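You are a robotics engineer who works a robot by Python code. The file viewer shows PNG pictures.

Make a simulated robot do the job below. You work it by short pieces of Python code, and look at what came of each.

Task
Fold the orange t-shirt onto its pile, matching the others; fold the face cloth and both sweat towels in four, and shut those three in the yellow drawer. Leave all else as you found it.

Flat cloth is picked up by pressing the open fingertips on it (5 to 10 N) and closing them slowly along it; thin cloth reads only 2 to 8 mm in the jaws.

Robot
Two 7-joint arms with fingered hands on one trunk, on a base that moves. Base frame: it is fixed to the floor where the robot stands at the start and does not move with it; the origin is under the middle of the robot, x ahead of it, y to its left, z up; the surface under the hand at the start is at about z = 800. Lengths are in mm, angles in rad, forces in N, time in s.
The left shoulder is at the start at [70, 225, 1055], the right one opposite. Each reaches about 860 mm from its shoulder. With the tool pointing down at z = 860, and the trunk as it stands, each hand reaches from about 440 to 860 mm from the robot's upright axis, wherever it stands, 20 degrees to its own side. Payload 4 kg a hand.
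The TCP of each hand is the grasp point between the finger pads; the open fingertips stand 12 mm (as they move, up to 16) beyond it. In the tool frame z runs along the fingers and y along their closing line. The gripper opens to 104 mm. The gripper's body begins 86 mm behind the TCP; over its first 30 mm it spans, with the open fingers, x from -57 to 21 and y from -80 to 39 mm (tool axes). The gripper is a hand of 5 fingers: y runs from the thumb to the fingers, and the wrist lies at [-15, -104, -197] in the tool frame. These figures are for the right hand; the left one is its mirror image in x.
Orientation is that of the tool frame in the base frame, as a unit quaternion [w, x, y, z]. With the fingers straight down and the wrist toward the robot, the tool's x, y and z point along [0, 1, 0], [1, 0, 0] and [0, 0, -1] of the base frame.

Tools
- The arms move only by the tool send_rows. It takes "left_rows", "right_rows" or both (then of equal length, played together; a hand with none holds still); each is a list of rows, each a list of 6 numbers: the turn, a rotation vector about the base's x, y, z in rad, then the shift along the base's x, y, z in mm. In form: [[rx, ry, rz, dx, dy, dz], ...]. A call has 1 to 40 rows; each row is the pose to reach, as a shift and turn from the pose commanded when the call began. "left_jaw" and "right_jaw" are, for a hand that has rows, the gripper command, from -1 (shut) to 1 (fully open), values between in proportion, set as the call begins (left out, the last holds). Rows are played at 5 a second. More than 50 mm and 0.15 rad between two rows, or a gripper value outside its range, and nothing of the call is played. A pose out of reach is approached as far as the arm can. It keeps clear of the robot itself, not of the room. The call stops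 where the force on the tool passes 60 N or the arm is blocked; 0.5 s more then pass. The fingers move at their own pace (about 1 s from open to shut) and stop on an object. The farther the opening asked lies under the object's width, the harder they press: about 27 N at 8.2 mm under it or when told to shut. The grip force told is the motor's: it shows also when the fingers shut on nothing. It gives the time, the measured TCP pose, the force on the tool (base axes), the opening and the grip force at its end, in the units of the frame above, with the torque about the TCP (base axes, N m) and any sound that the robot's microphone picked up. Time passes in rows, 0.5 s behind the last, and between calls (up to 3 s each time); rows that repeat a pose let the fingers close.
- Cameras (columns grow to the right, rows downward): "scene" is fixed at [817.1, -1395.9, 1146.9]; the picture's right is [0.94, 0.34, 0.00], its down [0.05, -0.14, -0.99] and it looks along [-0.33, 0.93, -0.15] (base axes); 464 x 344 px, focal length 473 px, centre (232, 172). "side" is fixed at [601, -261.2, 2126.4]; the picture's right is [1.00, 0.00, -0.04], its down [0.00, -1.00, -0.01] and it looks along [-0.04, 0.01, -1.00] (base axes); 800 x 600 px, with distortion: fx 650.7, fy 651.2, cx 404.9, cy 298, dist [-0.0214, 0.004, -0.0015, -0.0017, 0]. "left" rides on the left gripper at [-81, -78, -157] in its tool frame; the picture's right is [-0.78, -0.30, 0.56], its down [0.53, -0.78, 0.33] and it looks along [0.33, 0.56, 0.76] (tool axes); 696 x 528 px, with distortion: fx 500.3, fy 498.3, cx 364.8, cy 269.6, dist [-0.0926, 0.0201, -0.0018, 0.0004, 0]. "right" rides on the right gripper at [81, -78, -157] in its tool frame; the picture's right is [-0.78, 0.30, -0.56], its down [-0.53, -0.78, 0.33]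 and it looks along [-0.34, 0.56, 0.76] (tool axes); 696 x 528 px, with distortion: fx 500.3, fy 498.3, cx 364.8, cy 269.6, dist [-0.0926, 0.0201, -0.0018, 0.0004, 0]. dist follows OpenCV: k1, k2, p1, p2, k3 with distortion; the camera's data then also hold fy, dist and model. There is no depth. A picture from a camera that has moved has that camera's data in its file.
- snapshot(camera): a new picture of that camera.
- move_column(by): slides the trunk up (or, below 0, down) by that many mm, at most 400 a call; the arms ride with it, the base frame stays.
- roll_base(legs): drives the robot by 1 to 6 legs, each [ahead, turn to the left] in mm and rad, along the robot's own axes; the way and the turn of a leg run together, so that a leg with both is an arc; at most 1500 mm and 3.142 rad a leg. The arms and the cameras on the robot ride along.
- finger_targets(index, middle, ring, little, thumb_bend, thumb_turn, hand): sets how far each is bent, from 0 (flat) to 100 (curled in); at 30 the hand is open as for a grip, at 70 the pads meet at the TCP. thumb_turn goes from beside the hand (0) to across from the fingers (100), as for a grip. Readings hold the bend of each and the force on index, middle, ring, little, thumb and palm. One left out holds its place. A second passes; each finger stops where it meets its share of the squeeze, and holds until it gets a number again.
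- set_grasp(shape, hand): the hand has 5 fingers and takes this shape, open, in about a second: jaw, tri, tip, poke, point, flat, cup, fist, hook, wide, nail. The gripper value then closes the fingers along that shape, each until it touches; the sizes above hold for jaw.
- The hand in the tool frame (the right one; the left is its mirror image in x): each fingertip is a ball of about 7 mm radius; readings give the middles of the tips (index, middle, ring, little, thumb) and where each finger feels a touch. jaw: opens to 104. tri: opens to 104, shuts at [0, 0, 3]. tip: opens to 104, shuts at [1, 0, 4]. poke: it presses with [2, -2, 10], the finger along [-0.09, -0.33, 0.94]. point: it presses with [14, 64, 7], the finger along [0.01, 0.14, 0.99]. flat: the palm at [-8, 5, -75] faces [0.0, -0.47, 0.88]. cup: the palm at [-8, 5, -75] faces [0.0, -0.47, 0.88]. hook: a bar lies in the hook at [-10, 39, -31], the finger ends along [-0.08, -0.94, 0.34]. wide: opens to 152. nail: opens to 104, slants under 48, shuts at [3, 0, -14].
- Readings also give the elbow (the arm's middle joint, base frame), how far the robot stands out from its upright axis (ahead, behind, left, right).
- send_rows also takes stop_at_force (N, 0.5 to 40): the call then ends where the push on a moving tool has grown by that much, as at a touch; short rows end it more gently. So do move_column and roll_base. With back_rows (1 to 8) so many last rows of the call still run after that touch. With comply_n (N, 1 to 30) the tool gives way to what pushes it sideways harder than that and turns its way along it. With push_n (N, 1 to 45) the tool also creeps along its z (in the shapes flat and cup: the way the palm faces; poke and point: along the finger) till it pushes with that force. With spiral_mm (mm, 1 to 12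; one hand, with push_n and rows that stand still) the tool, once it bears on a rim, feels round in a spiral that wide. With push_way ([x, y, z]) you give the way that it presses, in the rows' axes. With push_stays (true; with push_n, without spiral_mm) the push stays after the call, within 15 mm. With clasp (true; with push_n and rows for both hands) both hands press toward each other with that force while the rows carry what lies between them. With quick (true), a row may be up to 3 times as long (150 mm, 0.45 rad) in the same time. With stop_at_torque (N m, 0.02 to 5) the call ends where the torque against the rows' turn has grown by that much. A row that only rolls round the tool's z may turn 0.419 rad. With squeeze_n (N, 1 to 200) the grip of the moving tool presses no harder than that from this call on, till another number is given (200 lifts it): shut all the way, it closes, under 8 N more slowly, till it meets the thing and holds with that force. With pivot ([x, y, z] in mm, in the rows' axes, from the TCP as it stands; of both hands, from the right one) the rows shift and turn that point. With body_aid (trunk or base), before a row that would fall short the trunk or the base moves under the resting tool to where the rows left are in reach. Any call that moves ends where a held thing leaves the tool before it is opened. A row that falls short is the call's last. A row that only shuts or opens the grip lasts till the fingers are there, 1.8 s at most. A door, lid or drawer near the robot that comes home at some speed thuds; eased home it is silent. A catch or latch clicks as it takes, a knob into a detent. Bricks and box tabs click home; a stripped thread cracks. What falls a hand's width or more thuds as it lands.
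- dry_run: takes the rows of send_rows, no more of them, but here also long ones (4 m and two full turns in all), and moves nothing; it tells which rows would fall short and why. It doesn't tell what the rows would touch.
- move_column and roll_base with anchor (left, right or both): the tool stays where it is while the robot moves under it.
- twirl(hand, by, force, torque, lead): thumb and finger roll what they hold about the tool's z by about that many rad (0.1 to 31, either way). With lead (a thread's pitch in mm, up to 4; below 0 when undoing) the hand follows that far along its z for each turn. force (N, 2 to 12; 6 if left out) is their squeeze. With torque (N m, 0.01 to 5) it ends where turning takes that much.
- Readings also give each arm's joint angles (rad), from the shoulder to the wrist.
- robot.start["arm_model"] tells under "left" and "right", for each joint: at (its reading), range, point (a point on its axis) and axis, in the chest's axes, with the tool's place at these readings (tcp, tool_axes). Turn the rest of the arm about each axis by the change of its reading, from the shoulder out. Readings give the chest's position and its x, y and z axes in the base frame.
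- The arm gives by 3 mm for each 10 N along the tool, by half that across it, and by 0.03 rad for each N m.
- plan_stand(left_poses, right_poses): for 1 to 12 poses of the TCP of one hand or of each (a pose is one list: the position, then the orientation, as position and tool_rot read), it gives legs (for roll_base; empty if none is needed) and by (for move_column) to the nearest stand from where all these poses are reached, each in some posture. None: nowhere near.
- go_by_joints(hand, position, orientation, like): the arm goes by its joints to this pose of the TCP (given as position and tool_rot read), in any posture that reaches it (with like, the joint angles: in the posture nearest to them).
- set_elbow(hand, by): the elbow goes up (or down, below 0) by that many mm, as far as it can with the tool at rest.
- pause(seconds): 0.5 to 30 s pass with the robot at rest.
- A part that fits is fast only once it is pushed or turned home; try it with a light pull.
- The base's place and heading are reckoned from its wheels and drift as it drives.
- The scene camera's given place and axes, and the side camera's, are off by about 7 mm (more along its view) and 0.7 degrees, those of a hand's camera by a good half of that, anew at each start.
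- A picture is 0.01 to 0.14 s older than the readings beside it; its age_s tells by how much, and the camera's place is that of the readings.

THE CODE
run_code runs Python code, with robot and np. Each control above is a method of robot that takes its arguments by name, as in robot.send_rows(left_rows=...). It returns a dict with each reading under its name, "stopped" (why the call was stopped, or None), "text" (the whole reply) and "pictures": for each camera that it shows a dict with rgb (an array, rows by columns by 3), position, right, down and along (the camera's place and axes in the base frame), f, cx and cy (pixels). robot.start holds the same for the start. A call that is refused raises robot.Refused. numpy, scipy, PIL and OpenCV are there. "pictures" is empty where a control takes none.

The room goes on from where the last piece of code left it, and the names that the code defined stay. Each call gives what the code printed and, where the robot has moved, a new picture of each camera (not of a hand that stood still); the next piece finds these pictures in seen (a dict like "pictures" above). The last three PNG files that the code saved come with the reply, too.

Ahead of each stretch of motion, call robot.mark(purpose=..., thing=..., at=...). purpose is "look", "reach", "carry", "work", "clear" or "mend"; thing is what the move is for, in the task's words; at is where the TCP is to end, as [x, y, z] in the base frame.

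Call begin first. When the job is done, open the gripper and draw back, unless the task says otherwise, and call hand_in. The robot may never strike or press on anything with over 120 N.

Request:
begin()

```text
The code runs in /workdir/runs/start0.
t: 0.0
left_position: [622.1, 100.5, 1005.7]
left_tool_rot: [0.0, 0.707, 0.707, -0.001]
left_force: [0.0, 0.0, 0.0]
left_moment: [0.0, 0.0, 0.0]
left_finger_gap: 103.8
left_grip_force: 0.1
left_shape: jaw
left_bend: [30.0, 30.0, 30.0, 30.0, 30.0, 97.0]
left_finger forces: [0.0, 0.1, 0.0, 0.1, 0.0, 0.1]
left_fingertips: [[-6.1, 57.0, 3.3], [10.8, 58.8, 3.5], [28.1, 59.0, -0.6], [43.2, 57.1, -18.9], [-0.2, -58.5, 2.2]]
left_joint angles: [1.236, 0.143, -0.511, 1.557, 0.429, -1.998, 0.56]
left_elbow: [385.0, 263.0, 963.0]
right_position: [436.5, -253.5, 1001.4]
right_tool_rot: [0.001, 0.707, 0.707, 0.001]
right_force: [0.0, 0.0, 0.0]
right_moment: [0.0, 0.0, 0.0]
right_finger_gap: 103.5
right_grip_force: 0.0
right_shape: jaw
right_bend: [30.0, 30.0, 30.0, 30.0, 30.0, 97.0]
right_finger forces: [0.1, 0.1, 0.0, 0.0, 0.0, 0.0]
right_fingertips: [[5.7, 57.9, 2.9], [-10.3, 58.2, 2.7], [-27.8, 58.5, -0.8], [-42.7, 56.9, -19.0], [0.0, -59.3, 2.0]]
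right_joint angles: [1.148, 0.941, -0.466, 2.29, 1.213, -2.009, 0.939]
right_elbow: [261.0, -486.0, 989.0]
trunk travel left (down, up): [-550.0, 390.0]
robot x, y, heading: [-0.4, 1.1, 0.001]
stands out: [700.0, 270.0, 330.0, 570.0]
chest position: [0.2, -0.1, 1054.9]
chest axes: [[1.0, 0.0, -0.0002], [0.0, 1.0, 0.0001], [0.0002, -0.0001, 1.0]]
at 0 s; pictures: scene, right, left, side
```

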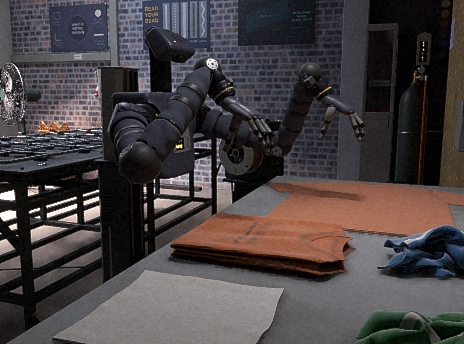

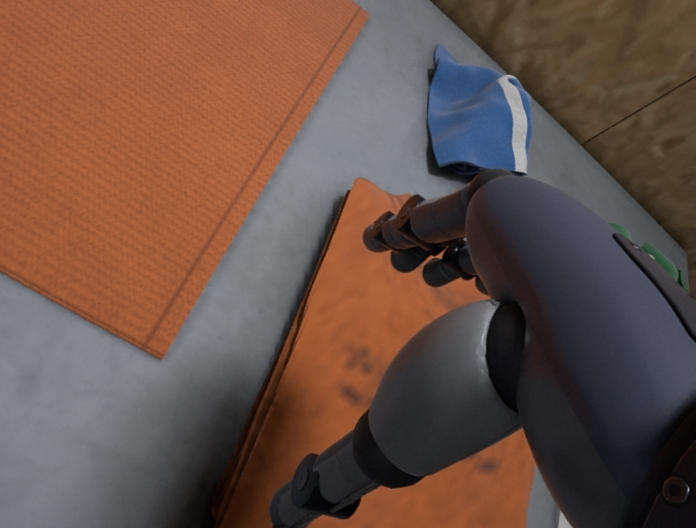

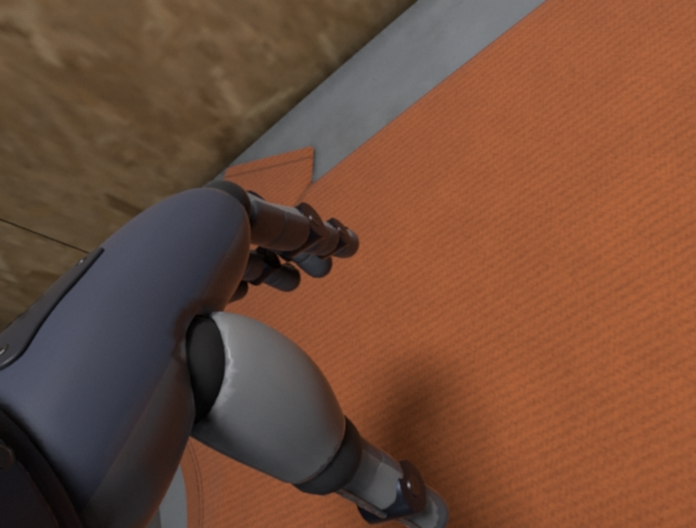

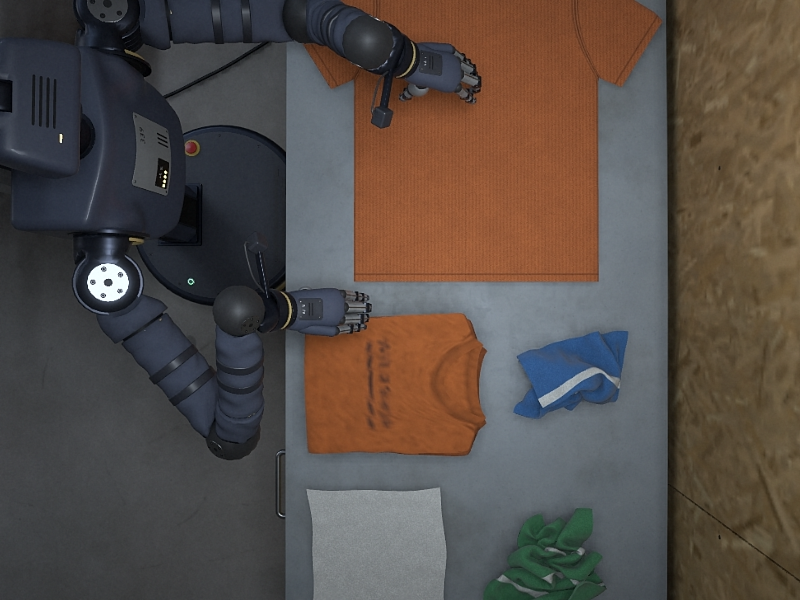

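```python
import numpy as np, cv2, os
from PIL import Image
print(robot.start.keys())
print(robot.start['arm_model'])
P=robot.start['pictures']
for k,v in P.items():
    print(k,{a:(b if a!='rgb' else b.shape) for a,b in v.items()})
def save(name,rgb,scale=1,crop=None):
    a=np.asarray(rgb)
    if crop: a=a[crop[1]:crop[3],crop[0]:crop[2]]
    im=Image.fromarray(a.astype(np.uint8))
    if scale!=1: im=im.resize((int(im.width*scale),int(im.height*scale)),Image.LANCZOS)
    im.save(name)
save('scene.png',P['scene']['rgb'],3)
save('side.png',P['side']['rgb'],2)
print([m for m in dir(robot) if not m.startswith('_')])
print(os.getcwd(), os.listdir('.'))
```

```text
dict_keys(['stopped', 'text', 't', 'left_position', 'left_tool_rot', 'left_force', 'left_moment', 'left_finger_gap', 'left_grip_force', 'left_shape', 'left_bend', 'left_finger forces', 'left_fingertips', 'left_joint angles', 'left_elbow', 'right_position', 'right_tool_rot', 'right_force', 'right_moment', 'right_finger_gap', 'right_grip_force', 'right_shape', 'right_bend', 'right_finger forces', 'right_fingertips', 'right_joint angles', 'right_elbow', 'trunk travel left (down, up)', 'robot x, y, heading', 'stands out', 'chest position', 'chest axes', 'pictures', 'arm_model'])
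{'left': {'at': [1.23517, 0.14364, -0.51121, 1.55596, 0.42865, -1.9984, 0.56077], 'range': [[-1.15192, 2.96706], [-0.40143, 2.56563], [-2.56563, 2.56563], [0.03491, 2.51327], [-2.86234, 2.86234], [-2.00713, 2.00713], [-3.00197, 3.00197]], 'point': [[69.8, 155.1, 0.1], [69.8, 225.1, 0.1], [162.3, 239.3, -32.2], [385.3, 262.7, -91.5], [440.3, 217.9, -19.3], [517.6, 116.3, 148.4], [550.7, 116.2, 104.5]], 'axis': [[0.0, -1.0, 0.0001], [0.3292, 0.0001, 0.9443], [-0.9345, -0.1432, 0.3258], [-0.0431, -0.8632, -0.503], [-0.367, 0.4819, -0.7956], [-0.4255, -0.8476, -0.3171], [-0.6005, 0.0023, 0.7996]], 'slides': [False, False, False, False, False, False, False], 'tcp': [621.8, 100.7, -48.9], 'tool_axes': [[0.0003, 1.0, -0.0027], [1.0, -0.0003, -0.0016], [-0.0016, -0.0027, -1.0]]}, 'right': {'at': [1.14878, 0.94003, -0.46565, 2.29005, 1.21335, -2.00975, 0.93951], 'range': [[-1.15192, 2.96706], [-0.40143, 2.56563], [-2.56563, 2.56563], [0.03491, 2.51327], [-2.86234, 2.86234], [-2.00713, 2.00713], [-3.00197, 3.00197]], 'point': [[69.8, -154.9, 0.1], [69.8, -224.9, 0.1], [123.1, -304.9, -23.8], [261.3, -486.1, -66.2], [295.4, -422.2, 4.5], [331.1, -268.1, 143.7], [364.4, -268.1, 99.9]], 'axis': [[0.0, -1.0, 0.0001], [-0.4094, -0.0001, -0.9124], [0.538, -0.8076, -0.2413], [-0.4746, -0.5269, 0.7051], [0.1696, 0.7313, 0.6606], [0.6431, -0.5901, 0.4881], [0.6039, -0.0012, -0.797]], 'slides': [False, False, False, False, False, False, False], 'tcp': [436.1, -253.3, -53.2], 'tool_axes': [[0.0006, 1.0, -0.001], [1.0, -0.0006, 0.0027], [0.0027, -0.001, -1.0]]}}
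scene {'position': array([  817.1, -1395.9,  1146.9]), 'right': array([0.9413, 0.3375, 0.    ]), 'down': array([ 0.0516, -0.1438, -0.9883]), 'along': array([-0.3335,  0.9303, -0.1528]), 'f': 472.6, 'cx': 232.0, 'cy': 172.0, 'age_s': 0.019, 'rgb': (344, 464, 3)}
right {'position': array([ 356.9, -172.5, 1159.1]), 'right': array([ 0.2947, -0.7763,  0.5573]), 'down': array([-0.7765, -0.5344, -0.3338]), 'along': array([ 0.5569, -0.3343, -0.7603]), 'f': 500.3, 'cx': 364.8, 'cy': 269.6, 'fy': 498.3, 'dist': array([-0.0926,  0.0201, -0.0018,  0.0004,  0.    ]), 'model': 'radial', 'age_s': 0.038, 'rgb': (528, 696, 3)}
left {'position': array([ 545.3,   21. , 1163.9]), 'right': array([-0.2975, -0.777 , -0.5548]), 'down': array([-0.7775,  0.5343, -0.3314]), 'along': array([ 0.554 ,  0.3328, -0.7631]), 'f': 500.3, 'cx': 364.8, 'cy': 269.6, 'fy': 498.3, 'dist': array([-0.0926,  0.0201, -0.0018,  0.0004,  0.    ]), 'model': 'radial', 'age_s': 0.019, 'rgb': (528, 696, 3)}
side {'position': array([ 601. , -261.2, 2126.4]), 'right': array([ 0.9994,  0.0011, -0.0355]), 'down': array([ 7.000e-04, -9.999e-01, -1.200e-02]), 'along': array([-0.0355,  0.0119, -0.9993]), 'f': 650.7, 'cx': 404.9, 'cy': 298.0, 'fy': 651.2, 'dist': array([-0.0214,  0.004 , -0.0015, -0.0017,  0.    ]), 'model': 'radial', 'age_s': 0.03, 'rgb': (600, 800, 3)}
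['Refused', 'start']
/workdir/runs/start0 ['now.json', '.link', '.new', '.mark', 'scene.png', '.shown', 'printed.txt', 'pics', 'side.png']
at 0 s; pictures: scene.png, side.png
```

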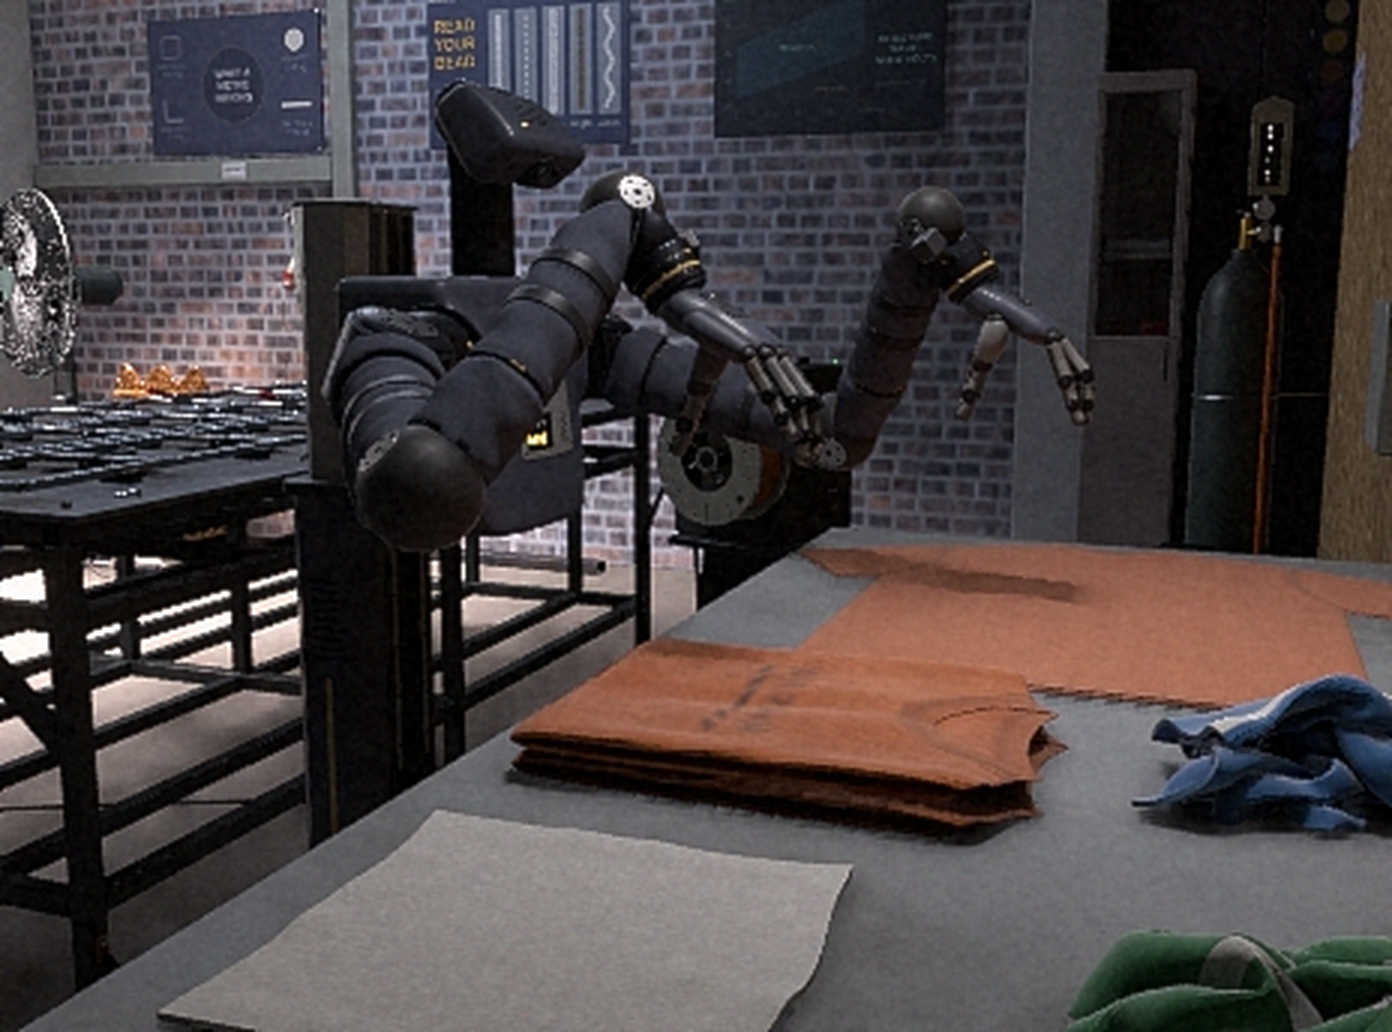

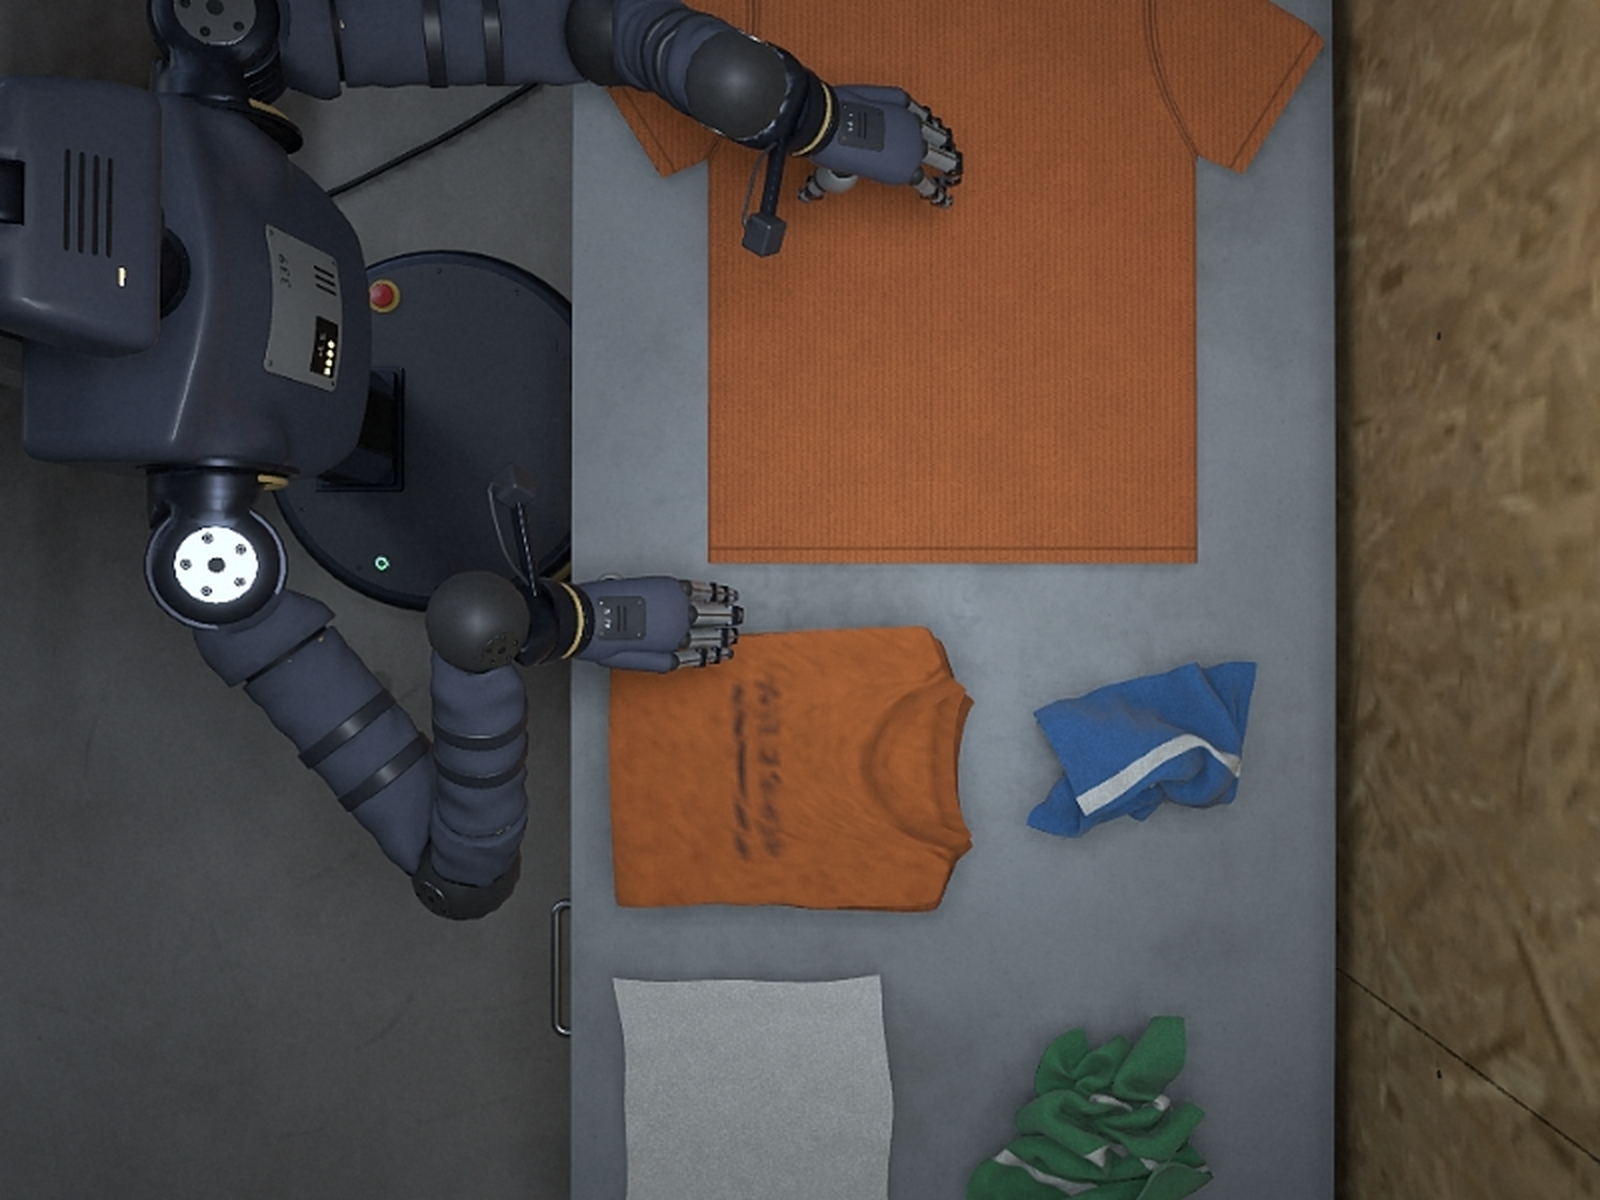

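```python
from scipy.spatial.transform import Rotation as Rot
from PIL import ImageDraw
def KD(c):
    K=np.array([[c['f'],0,c['cx']],[0,c.get('fy',c['f']),c['cy']],[0,0,1.]])
    D=np.array(c.get('dist',np.zeros(5)),float)
    return K,D
def axes(c):
    M=np.array([c['right'],c['down'],c['along']],float)
    U,_,Vt=np.linalg.svd(M); return U@Vt
def ray(c,u,v):
    K,D=KD(c)
    p=cv2.undistortPoints(np.array([[[u,v]]],float),K,D)[0,0]
    d=axes(c).T@np.array([p[0],p[1],1.]); return np.array(c['position'],float),d/np.linalg.norm(d)
def px2w(c,u,v,z=800):
    o,d=ray(c,u,v); return o+d*(z-o[2])/d[2]
def w2px(c,X):
    X=np.atleast_2d(np.array(X,float)); K,D=KD(c)
    q=(X-c['position'])@axes(c).T
    x=q[:,0]/q[:,2]; y=q[:,1]/q[:,2]; r2=x*x+y*y
    k=1+D[0]*r2+D[1]*r2**2+D[4]*r2**3
    xd=x*k+2*D[2]*x*y+D[3]*(r2+2*x*x); yd=y*k+D[2]*(r2+2*y*y)+2*D[3]*x*y
    out=np.stack([K[0,0]*xd+K[0,2],K[1,1]*yd+K[1,2]],1)
    out[(q[:,2]<=0)|(r2>2.0)]=-1e4
    return out
def ortho(c,xr,yr,z=800,s=1.0,grid=50,name=None,gain=1.0):
    xs=np.arange(xr[0],xr[1],1/s); ys=np.arange(yr[1],yr[0],-1/s)
    X,Y=np.meshgrid(xs,ys)
    uv=w2px(c,np.stack([X.ravel(),Y.ravel(),np.full(X.size,z)],1)).reshape(X.shape+(2,)).astype(np.float32)
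    im=cv2.remap(np.ascontiguousarray(c['rgb']),uv[...,0],uv[...,1],cv2.INTER_CUBIC)
    im=np.clip(im.astype(float)*gain,0,255).astype(np.uint8)
    I=Image.fromarray(im)
    if grid:
        d=ImageDraw.Draw(I,'RGBA')
        for x in range(int(np.ceil(xr[0]/grid))*grid,int(xr[1]),grid):
            u=(x-xr[0])*s; d.line([(u,0),(u,I.height)],fill=(255,255,0,55)); d.text((u+2,2),str(x),fill=(255,255,0,255))
        for y in range(int(np.ceil(yr[0]/grid))*grid,int(yr[1]),grid):
            v=(yr[1]-y)*s; d.line([(0,v),(I.width,v)],fill=(255,255,0,55)); d.text((2,v+2),str(y),fill=(255,255,0,255))
    if name: I.save(name)
    return I
def tri(obs):
    A=np.zeros((3,3));b=np.zeros(3)
    for c,u,v in obs:
        o,d=ray(c,u,v); M=np.eye(3)-np.outer(d,d); A+=M;b+=M@o
    X=np.linalg.solve(A,b)
    return X,[np.round(w2px(c,X)[0]-[u,v],1) for c,u,v in obs]
np.set_printoptions(precision=1,suppress=True)
S=P['side']
for n,(u,v) in dict(hemN=(354.5,281),hemF=(598.5,281),pitN=(354.5,79),pitF=(598,79),slvF1=(620.5,87),slvF2=(662,21),slvN1=(333,88),edgeN=(286,300),edgeF=(667,300),gray1=(306.5,489),gray2=(440,487.5)).items():
    print(n,px2w(S,u,v))
for n,(u,v) in dict(p1=(308,452),p2=(468,455),p3=(465,314),c1=(486,350),c2=(486,423)).items():
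    print(n,px2w(S,u,v,840))
ortho(S,(250,1150),(-900,400),s=1.1,name='o1.png')
ortho(P['scene'],(250,1150),(-1100,600),s=0.8,name='o2.png')
ortho(P['left'],(250,1150),(-300,600),s=1.1,name='o3.png')
```

```text
hemN [ 450.7 -210.7  800. ]
hemF [ 946.3 -210.9  800. ]
pitN [449.9 204.3 800. ]
pitF [947.1 199.9 800. ]
slvF1 [992.5 183.2 800. ]
slvF2 [1077.7  317.8  800. ]
slvN1 [405.6 186.2 800. ]
edgeN [ 309.7 -249.7  800. ]
edgeF [1084.2 -249.4  800. ]
gray1 [ 352.8 -636.8  800. ]
gray2 [ 626.  -630.8  800. ]
p1 [ 363.2 -551.9  840. ]
p2 [ 680.2 -555.1  840. ]
p3 [ 674.  -277.3  840. ]
c1 [ 715.3 -348.1  840. ]
c2 [ 715.5 -491.8  840. ]
at 0 s; pictures: o1.png, o2.png, o3.png
```

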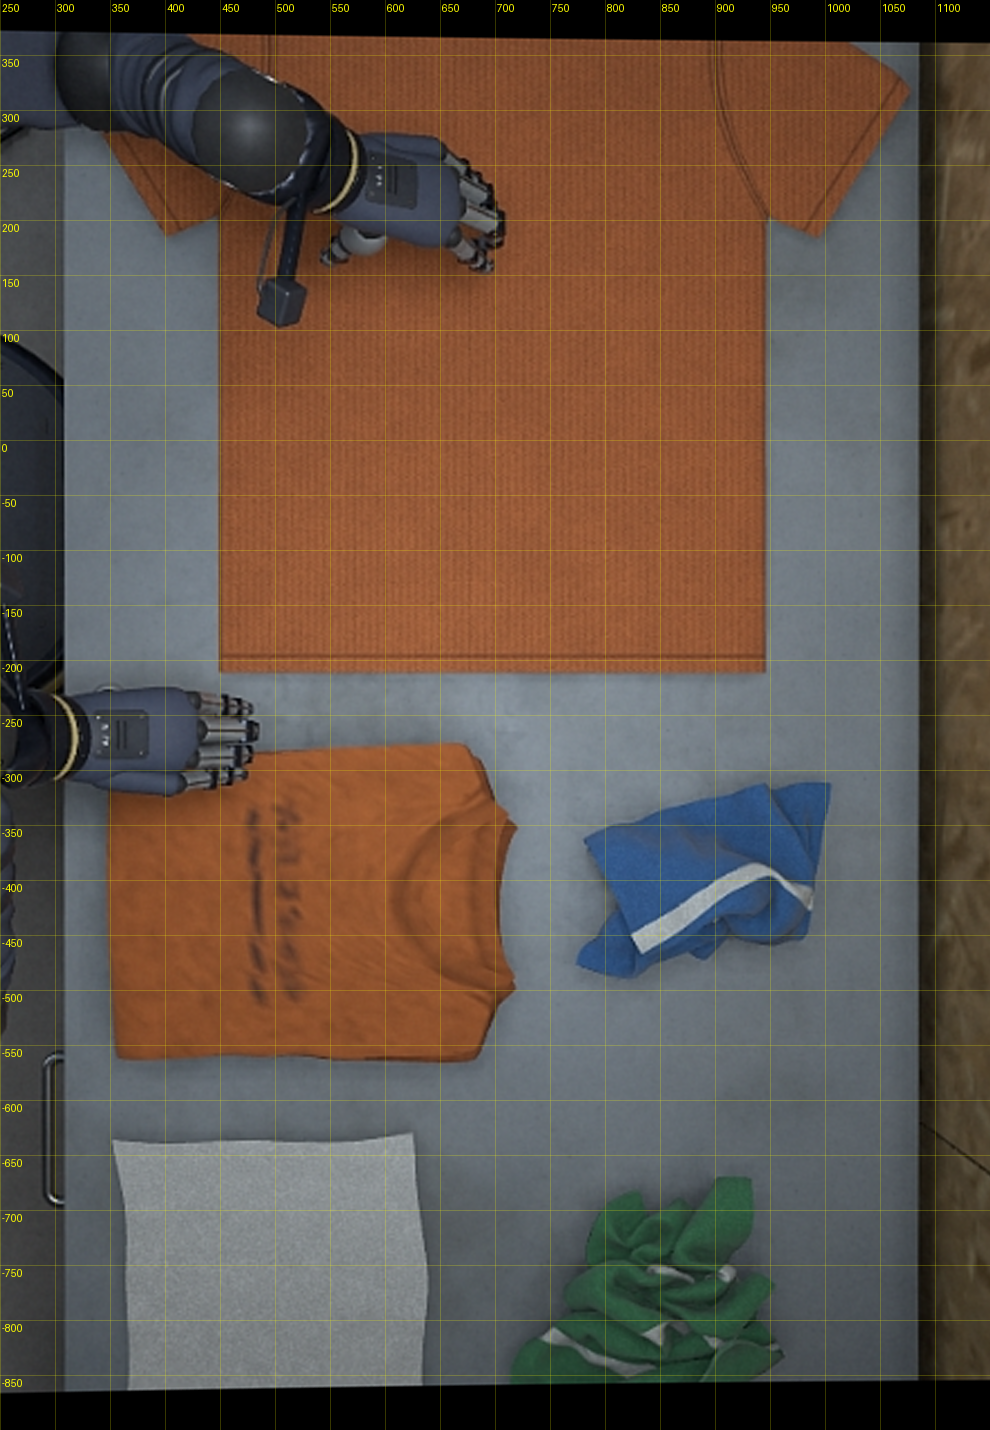

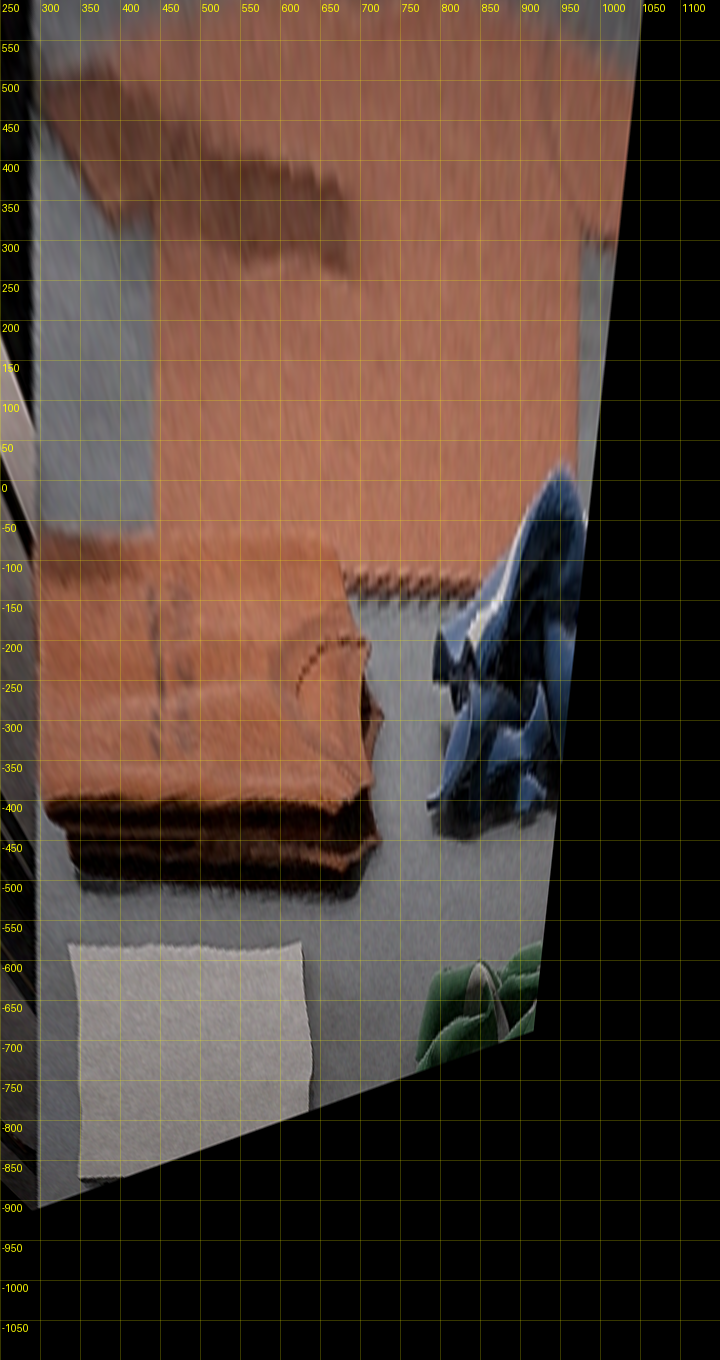

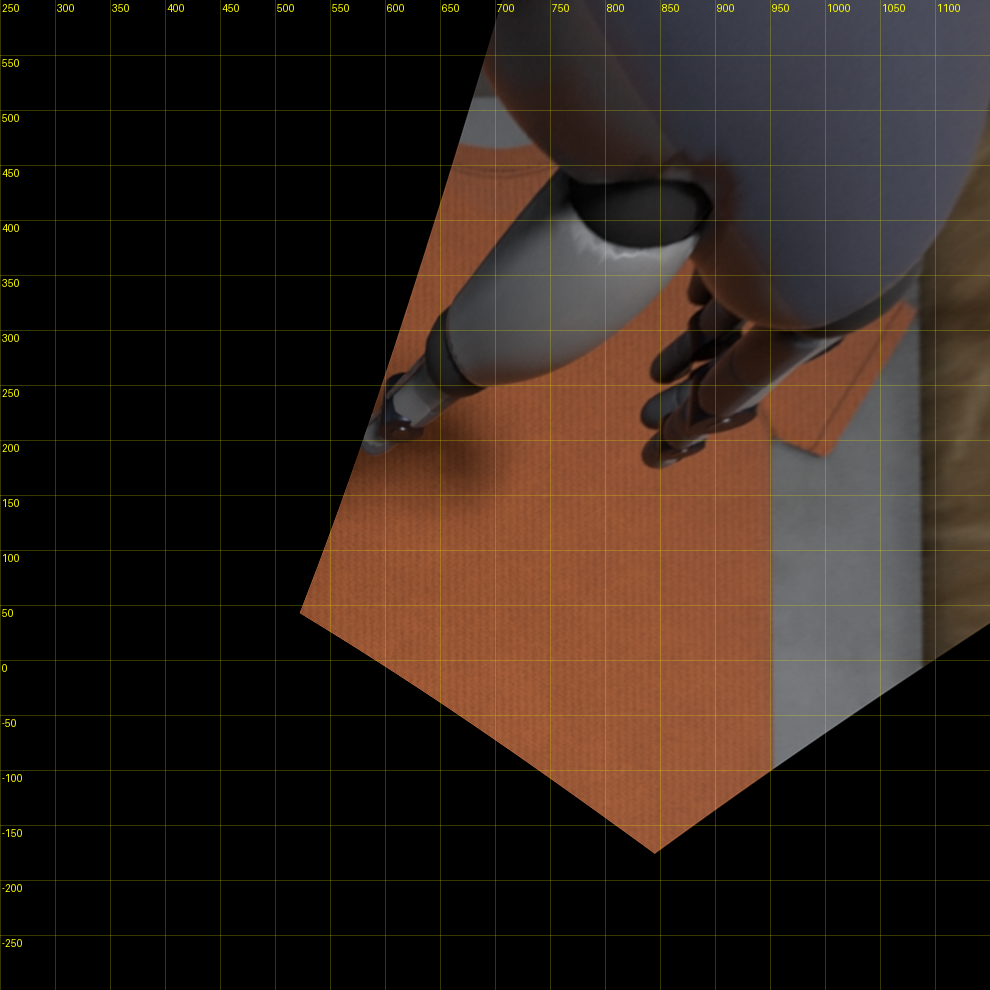

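```python
Rr=P['right'];Lc=P['left'];Sc=P['scene']
print('hemN right cam',px2w(Rr,162,359),'hemF',px2w(Rr,369,14))
print(tri([(Rr,162,359),(S,354.5,281)]))
print(tri([(Rr,369,14),(S,598.5,281)]))
print(tri([(Lc,313,147),(S,620.5,87)]))
print('pile corner',tri([(Rr,358,178),(S,465,314)]))
# robot body
print('chest front',px2w(S,185,180,1050))
for z in (100,200,300): print('base',z,px2w(S,213,125,z),px2w(S,213,304,z),px2w(S,139,230,z))
for z in (600,700,750): print('handle',z,px2w(S,276,450,z),px2w(S,276,518,z))
ortho(Rr,(250,1150),(-1100,200),s=1.0,name='o1.png',gain=1.2)
save('o2.png',S['rgb'],4,(100,100,330,330))
save('o3.png',np.clip(Sc['rgb']*1.8,0,255),5,(60,60,300,344))
```

```text
hemN right cam [ 456.9 -210.5  800. ] hemF [ 954.5 -210.2  800. ]
(array([ 452.6, -210.1,  813.8]), [array([1.1, 1.3]), array([ 0.2, -0.5])])
(array([ 944.9, -210.3,  805.7]), [array([0.4, 0.5]), array([ 0. , -0.4])])
(array([990.5, 181.6, 806.8]), [array([ 0.5, -0.3]), array([-0. , -0.3])])
pile corner (array([ 674.5, -276.4,  836.4]), [array([0.7, 0.9]), array([ 0.2, -0.5])])
chest front [ 192.8  -50.6 1050. ]
base 100 [-78.6 309.1 100. ] [ -75.9 -256.6  100. ] [-314.7  -22.5  100. ]
base 200 [-45.1 281.  200. ] [ -42.5 -256.8  200. ] [-269.6  -34.3  200. ]
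base 300 [-11.6 252.8 300. ] [  -9.1 -257.   300. ] [-224.4  -46.1  300. ]
handle 600 [ 242.7 -602.2  600. ] [ 243. -763.  600.]
handle 700 [ 266.2 -579.9  700. ] [ 266.4 -730.1  700. ]
handle 750 [ 277.9 -568.7  750. ] [ 278.2 -713.7  750. ]
at 0 s; pictures: o1.png, o2.png, o3.png
```

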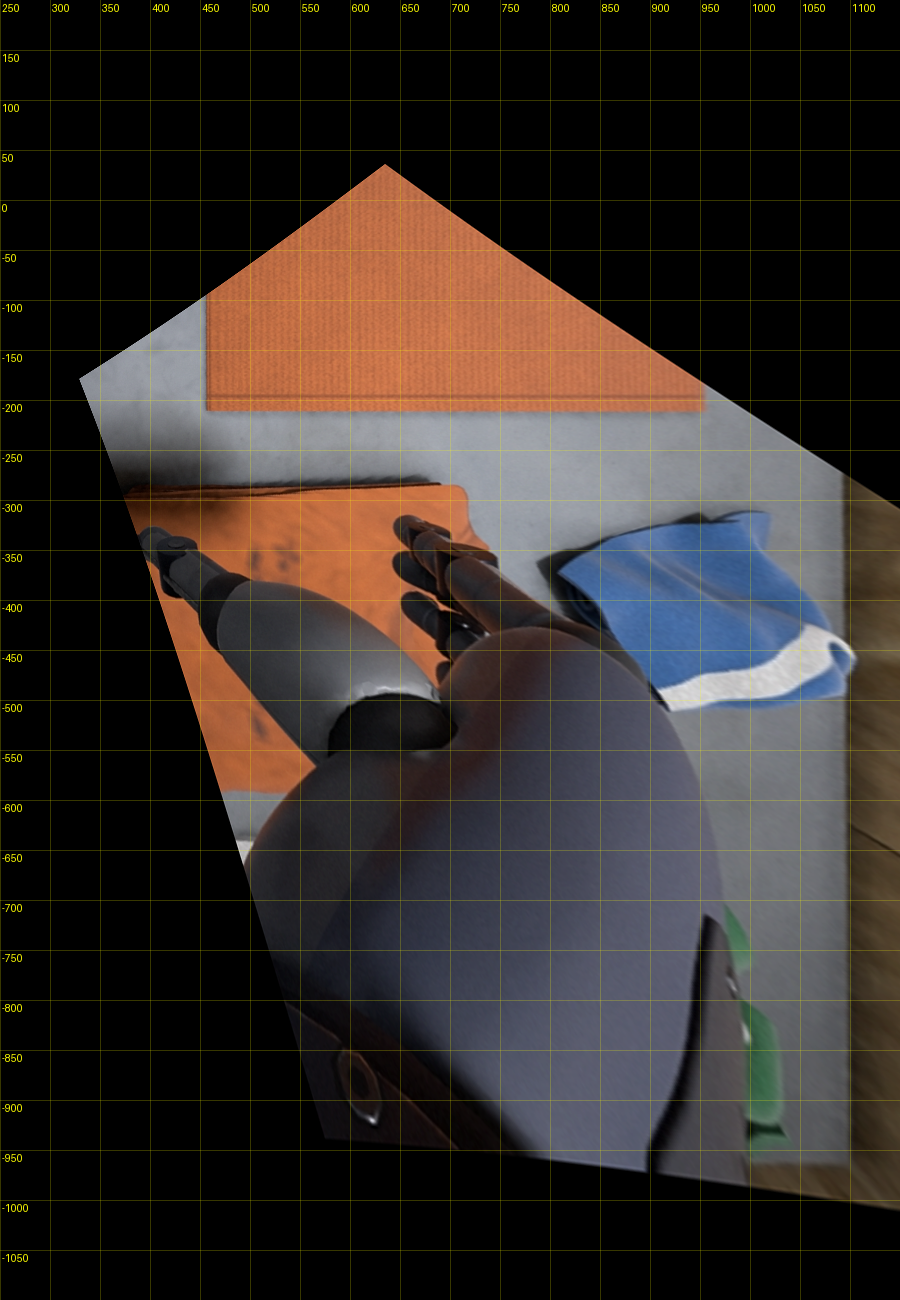

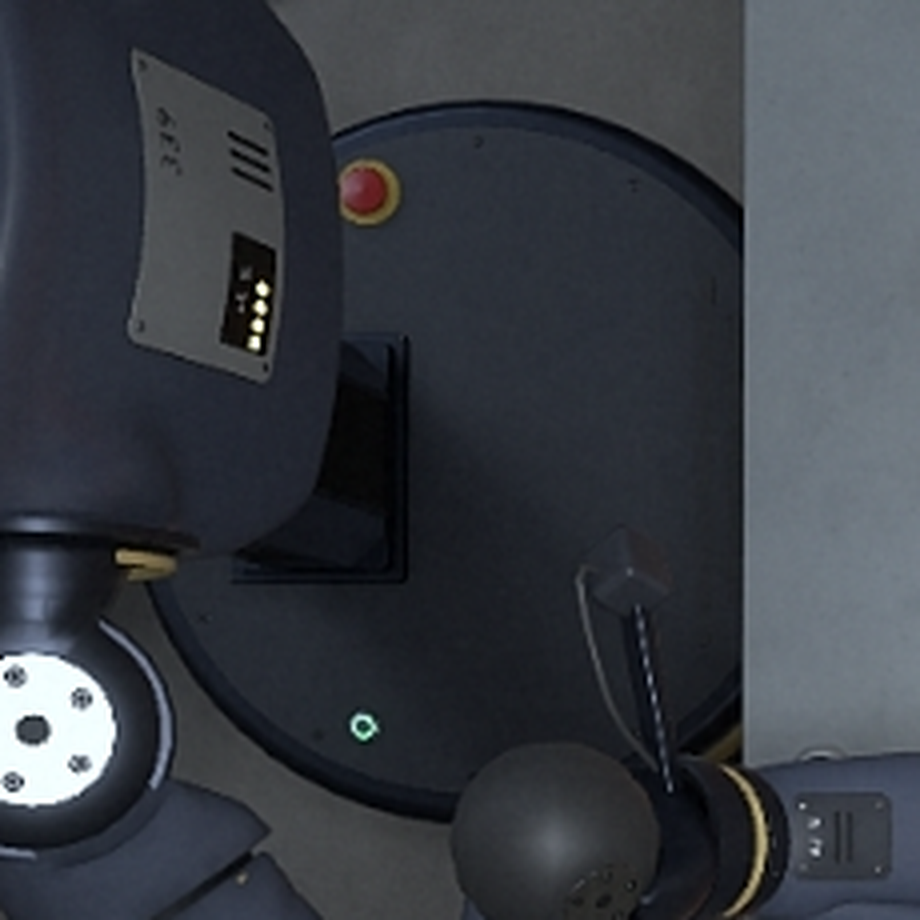

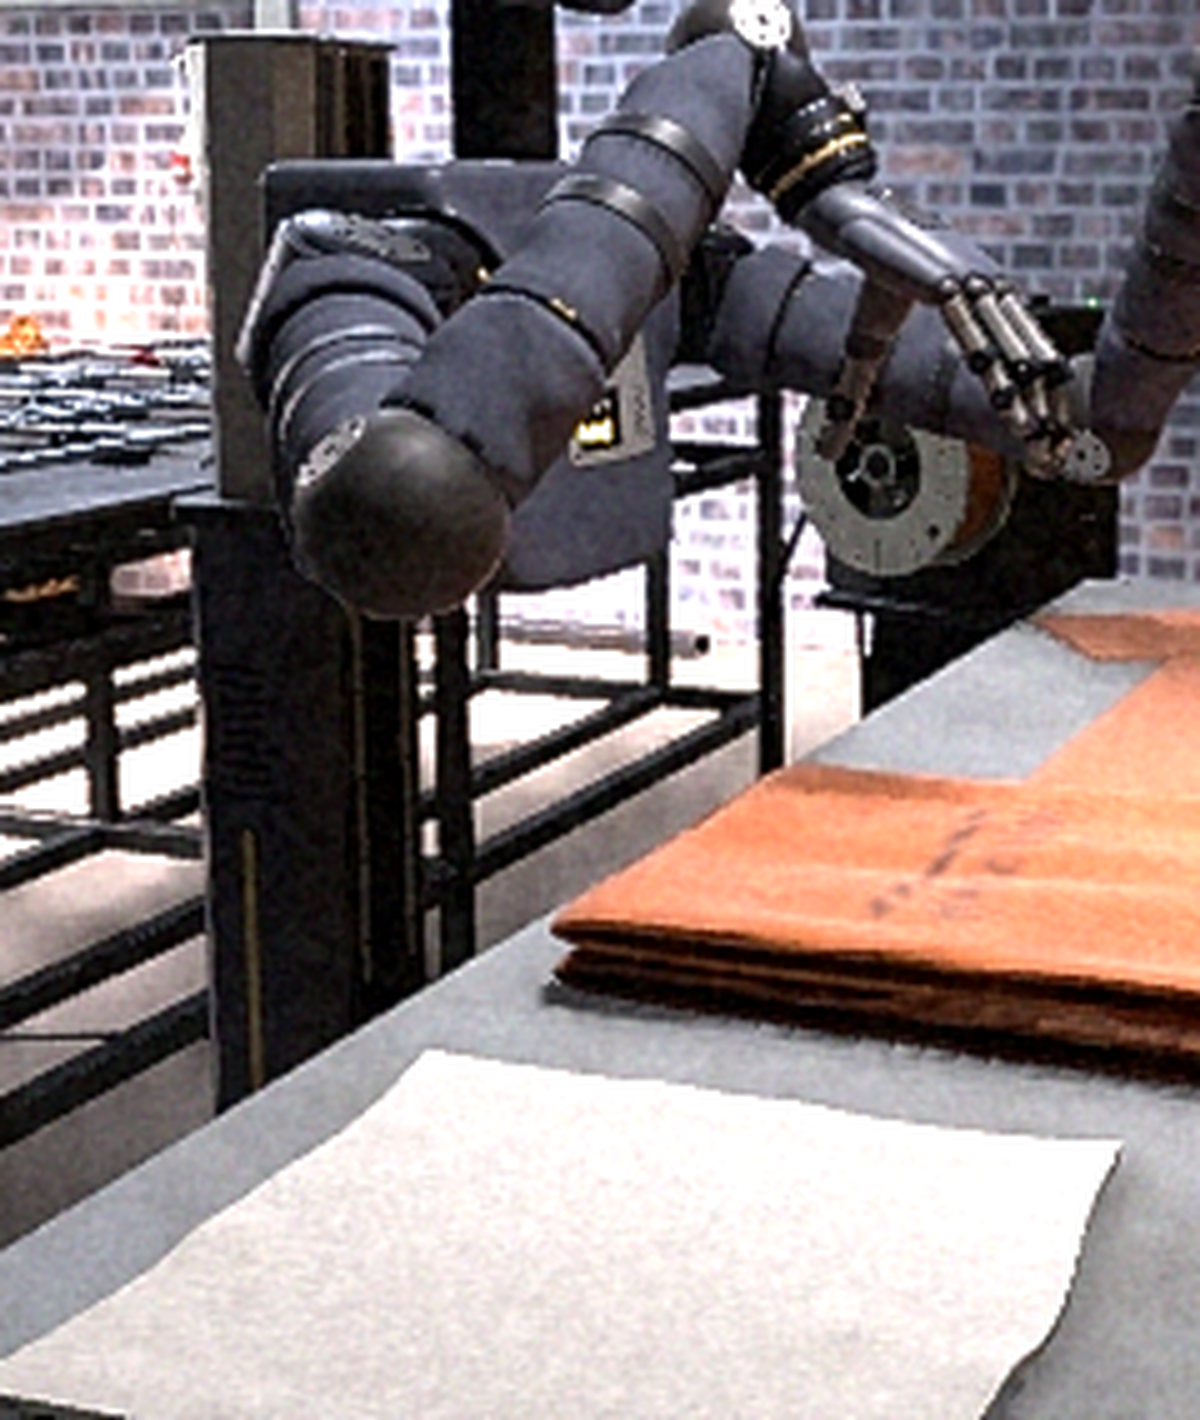

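```python
from scipy.optimize import least_squares
from scipy.spatial.transform import Slerp
AM=robot.start['arm_model']
R0=np.array([[0,1,0],[1,0,0],[0,0,-1.]]).T
def ori(yaw=0,pitch=0,roll=0):
    # degrees; pitch>0: fingers point back towards the thumb side; roll about closing line
    return (Rot.from_euler('ZYX',[yaw,pitch,roll],degrees=True)).as_matrix()@R0
def ypr(R): return Rot.from_matrix(R@R0.T).as_euler('ZYX',degrees=True)
def q2R(q): return Rot.from_quat([q[1],q[2],q[3],q[0]]).as_matrix()
def R2q(R):
    q=Rot.from_matrix(R).as_quat(); return [float(q[3]),float(q[0]),float(q[1]),float(q[2])]
def rodr(a,t):
    K=np.array([[0,-a[2],a[1]],[a[2],0,-a[0]],[-a[1],a[0],0]]); return np.eye(3)+np.sin(t)*K+(1-np.cos(t))*K@K
MOD={}
for h in ('left','right'):
    m=AM[h]; ax=np.array(m['axis']); ax/=np.linalg.norm(ax,axis=1)[:,None]
    MOD[h]=dict(at=np.array(m['at']),rng=np.array(m['range']),pt=np.array(m['point']),ax=ax,tcp=np.array(m['tcp']),R=np.array(m['tool_axes']).T)
def fk(h,q,full=False):
    m=MOD[h]; R=np.eye(3); t=np.zeros(3); pts=[];axs=[]
    for i in range(7):
        pts.append(R@m['pt'][i]+t); axs.append(R@m['ax'][i])
        Ri=rodr(m['ax'][i],q[i]-m['at'][i]); ti=m['pt'][i]-Ri@m['pt'][i]
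        t=R@ti+t; R=R@Ri
    p=R@m['tcp']+t; RR=R@m['R']
    return (p,RR,np.array(pts),np.array(axs)) if full else (p,RR)
def ik1(h,p,R,q0,it=80):
    m=MOD[h]; q=q0.copy(); lo,hi=m['rng'].T
    for k in range(it):
        pp,RR,pts,axs=fk(h,q,True)
        e=np.r_[(p-pp)/300,cv2.Rodrigues(R@RR.T)[0].ravel()]
        if np.linalg.norm(e)<2e-3: return q
        J=np.vstack([np.cross(axs,pp-pts).T/300,axs.T])
        w=np.ones(7)
        for _ in range(3):
            Jw=J*w; dq=w*(Jw.T@np.linalg.solve(Jw@Jw.T+1e-3*np.eye(6),e))
            bad=((q<=lo+1e-6)&(dq<0))|((q>=hi-1e-6)&(dq>0))
            if not bad.any(): break
            w[bad]=0
        s=np.abs(dq).max()
        if s>0.4: dq*=0.4/s
        q=np.clip(q+dq,lo,hi)
    return None
def reach(h,p,R,base=(0,0,0),cz=1055,n=14,seed=0):
    Rb=rodr([0,0,1],np.radians(base[2])); o=np.array([base[0],base[1],cz])
    pc=Rb.T@(np.array(p,float)-o); Rc=Rb.T@R
    m=MOD[h]; lo,hi=m['rng'].T; rs=np.random.RandomState(seed); best=None
    for k in range(n):
        q0=np.clip(np.array([0.8,0.7,-0.5,1.6,0.6,-1.2,0.6])+rs.randn(7)*0.5,lo+.05,hi-.05)
        q=ik1(h,pc,Rc,q0,40)
        if q is None: continue
        mar=np.minimum(q-lo,hi-q).min(); el=Rb@fk(h,q,True)[2][3]+o
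        if best is None or mar>best[0]: best=(round(float(mar),2),np.round(q,2).tolist(),np.round(el).tolist())
    return best
print(fk('left',np.array(robot.start['left_joint angles'])))
for cz in (1055,1155,1255,1355):
    print(cz)
    for yaw in (0,-30,-50): print('  L',yaw,reach('left',(348,310,812),ori(yaw),cz=cz))
    print('  R',reach('right',(470,-188,812),ori(0),cz=cz))
    print('  Lend',reach('left',(770,310,825),ori(0),cz=cz))
    print('  Lend b200',reach('left',(770,310,825),ori(0,25),(200,0,0),cz=cz))
    print('  Rend b200',reach('right',(650,-188,825),ori(0,25),(200,0,0),cz=cz))
print(robot.plan_stand(left_poses=[[1050,310,812]+R2q(ori(0))],right_poses=[[925,-188,812]+R2q(ori(0))]))
for yy in (-100,0,100):
    o,d=ray(Sc,192,172); print(o+d*(yy-o[1])/d[1])
```

```text
(array([621.7, 100.2, -48.1]), array([[ 0.,  1.,  0.],
       [ 1., -0., -0.],
       [-0.,  0., -1.]]))
1055
  L 0 None
  L -30 (0.05, [-0.06, 0.48, 0.53, 2.47, 1.05, -1.89, -0.24], [71.0, 388.0, 767.0])
  L -50 (0.17, [2.22, 1.84, -2.3, 2.34, 1.61, -1.0, -0.38], [19.0, 547.0, 1000.0])
  R (0.22, [0.66, 0.77, -0.68, 2.29, 0.59, -1.72, 0.94], [232.0, -447.0, 871.0])
  Lend (0.77, [1.19, 0.4, -0.59, 0.81, 0.66, -1.19, 0.11], [362.0, 344.0, 956.0])
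  Lend b200 (0.42, [1.24, 0.87, -1.09, 1.48, 1.23, -1.59, 0.53], [487.0, 466.0, 991.0])
  Rend b200 (0.19, [1.05, 0.81, -0.96, 2.04, 1.16, -1.81, 1.03], [484.0, -453.0, 947.0])
1155
  L 0 (0.04, [-0.34, 0.22, 0.36, 2.47, 0.42, -1.54, -0.05], [-20.0, 303.0, 847.0])
  L -30 (0.17, [-0.3, 0.35, 0.46, 2.34, 0.87, -1.58, -0.49], [-4.0, 348.0, 857.0])
  L -50 (0.28, [-0.22, 0.41, 0.46, 2.23, 1.07, -1.71, -0.78], [23.0, 364.0, 859.0])
  R (0.33, [0.31, 0.66, -0.58, 2.19, 0.3, -1.52, 0.79], [167.0, -418.0, 905.0])
  Lend (0.63, [1.06, 0.31, -0.43, 0.67, 0.52, -1.0, 0.01], [355.0, 317.0, 1015.0])
  Lend b200 (0.72, [1.24, 0.88, -1.4, 1.43, 1.26, -1.28, 0.56], [485.0, 467.0, 1086.0])
  Rend b200 (0.34, [0.79, 0.78, -0.94, 1.98, 0.92, -1.67, 0.95], [453.0, -445.0, 990.0])
1255
  L 0 (0.28, [-0.52, 0.95, -0.16, 2.23, 0.21, -0.91, 0.82], [-10.0, 491.0, 1076.0])
  L -30 (0.39, [-0.37, 0.2, 0.41, 2.12, 0.77, -1.35, -0.75], [-29.0, 297.0, 948.0])
  L -50 (0.49, [-0.4, 1.2, -0.23, 2.02, 1.3, -0.6, -0.57], [40.0, 531.0, 1134.0])
  R (0.53, [0.1, 0.53, -0.53, 1.98, 0.12, -1.25, 0.68], [116.0, -383.0, 968.0])
  Lend None
  Lend b200 (0.84, [0.98, 0.77, -1.23, 1.26, 1.1, -1.17, 0.49], [480.0, 442.0, 1121.0])
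  Rend b200 (0.69, [0.89, 0.81, -1.35, 1.82, 0.87, -1.3, 1.04], [460.0, -451.0, 1107.0])
1355
  L 0 (0.59, [-0.46, 0.71, -0.24, 1.92, 0.11, -0.7, 0.66], [-25.0, 437.0, 1119.0])
  L -30 (0.69, [-0.37, 0.92, -0.35, 1.82, 0.78, -0.48, -0.14], [14.0, 484.0, 1157.0])
  L -50 (0.79, [-0.31, 0.88, -0.28, 1.73, 1.28, -0.67, -0.89], [23.0, 476.0, 1145.0])
  R (0.83, [0.12, 0.54, -0.7, 1.69, 0.02, -0.95, 0.84], [119.0, -383.0, 1069.0])
  Lend None
  Lend b200 (0.93, [0.78, 0.59, -1.06, 0.96, 0.96, -1.03, 0.33], [477.0, 394.0, 1161.0])
  Rend b200 (0.94, [0.89, 0.71, -1.59, 1.57, 0.81, -1.02, 1.09], [474.0, -425.0, 1190.0])
{'stopped': None, 'text': 'legs: [[0.0, 0.244], [309.2, 0.0], [0.0, -0.506]]\nby: 0.0', 'legs': [[0.0, 0.244], [309.2, 0.0], [0.0, -0.506]], 'by': 0.0, 'pictures': {}}
[ 223.3 -100.   927.3]
[177.5   0.  910.4]
[131.6 100.  893.4]
at 0 s; pictures: scene, side
```

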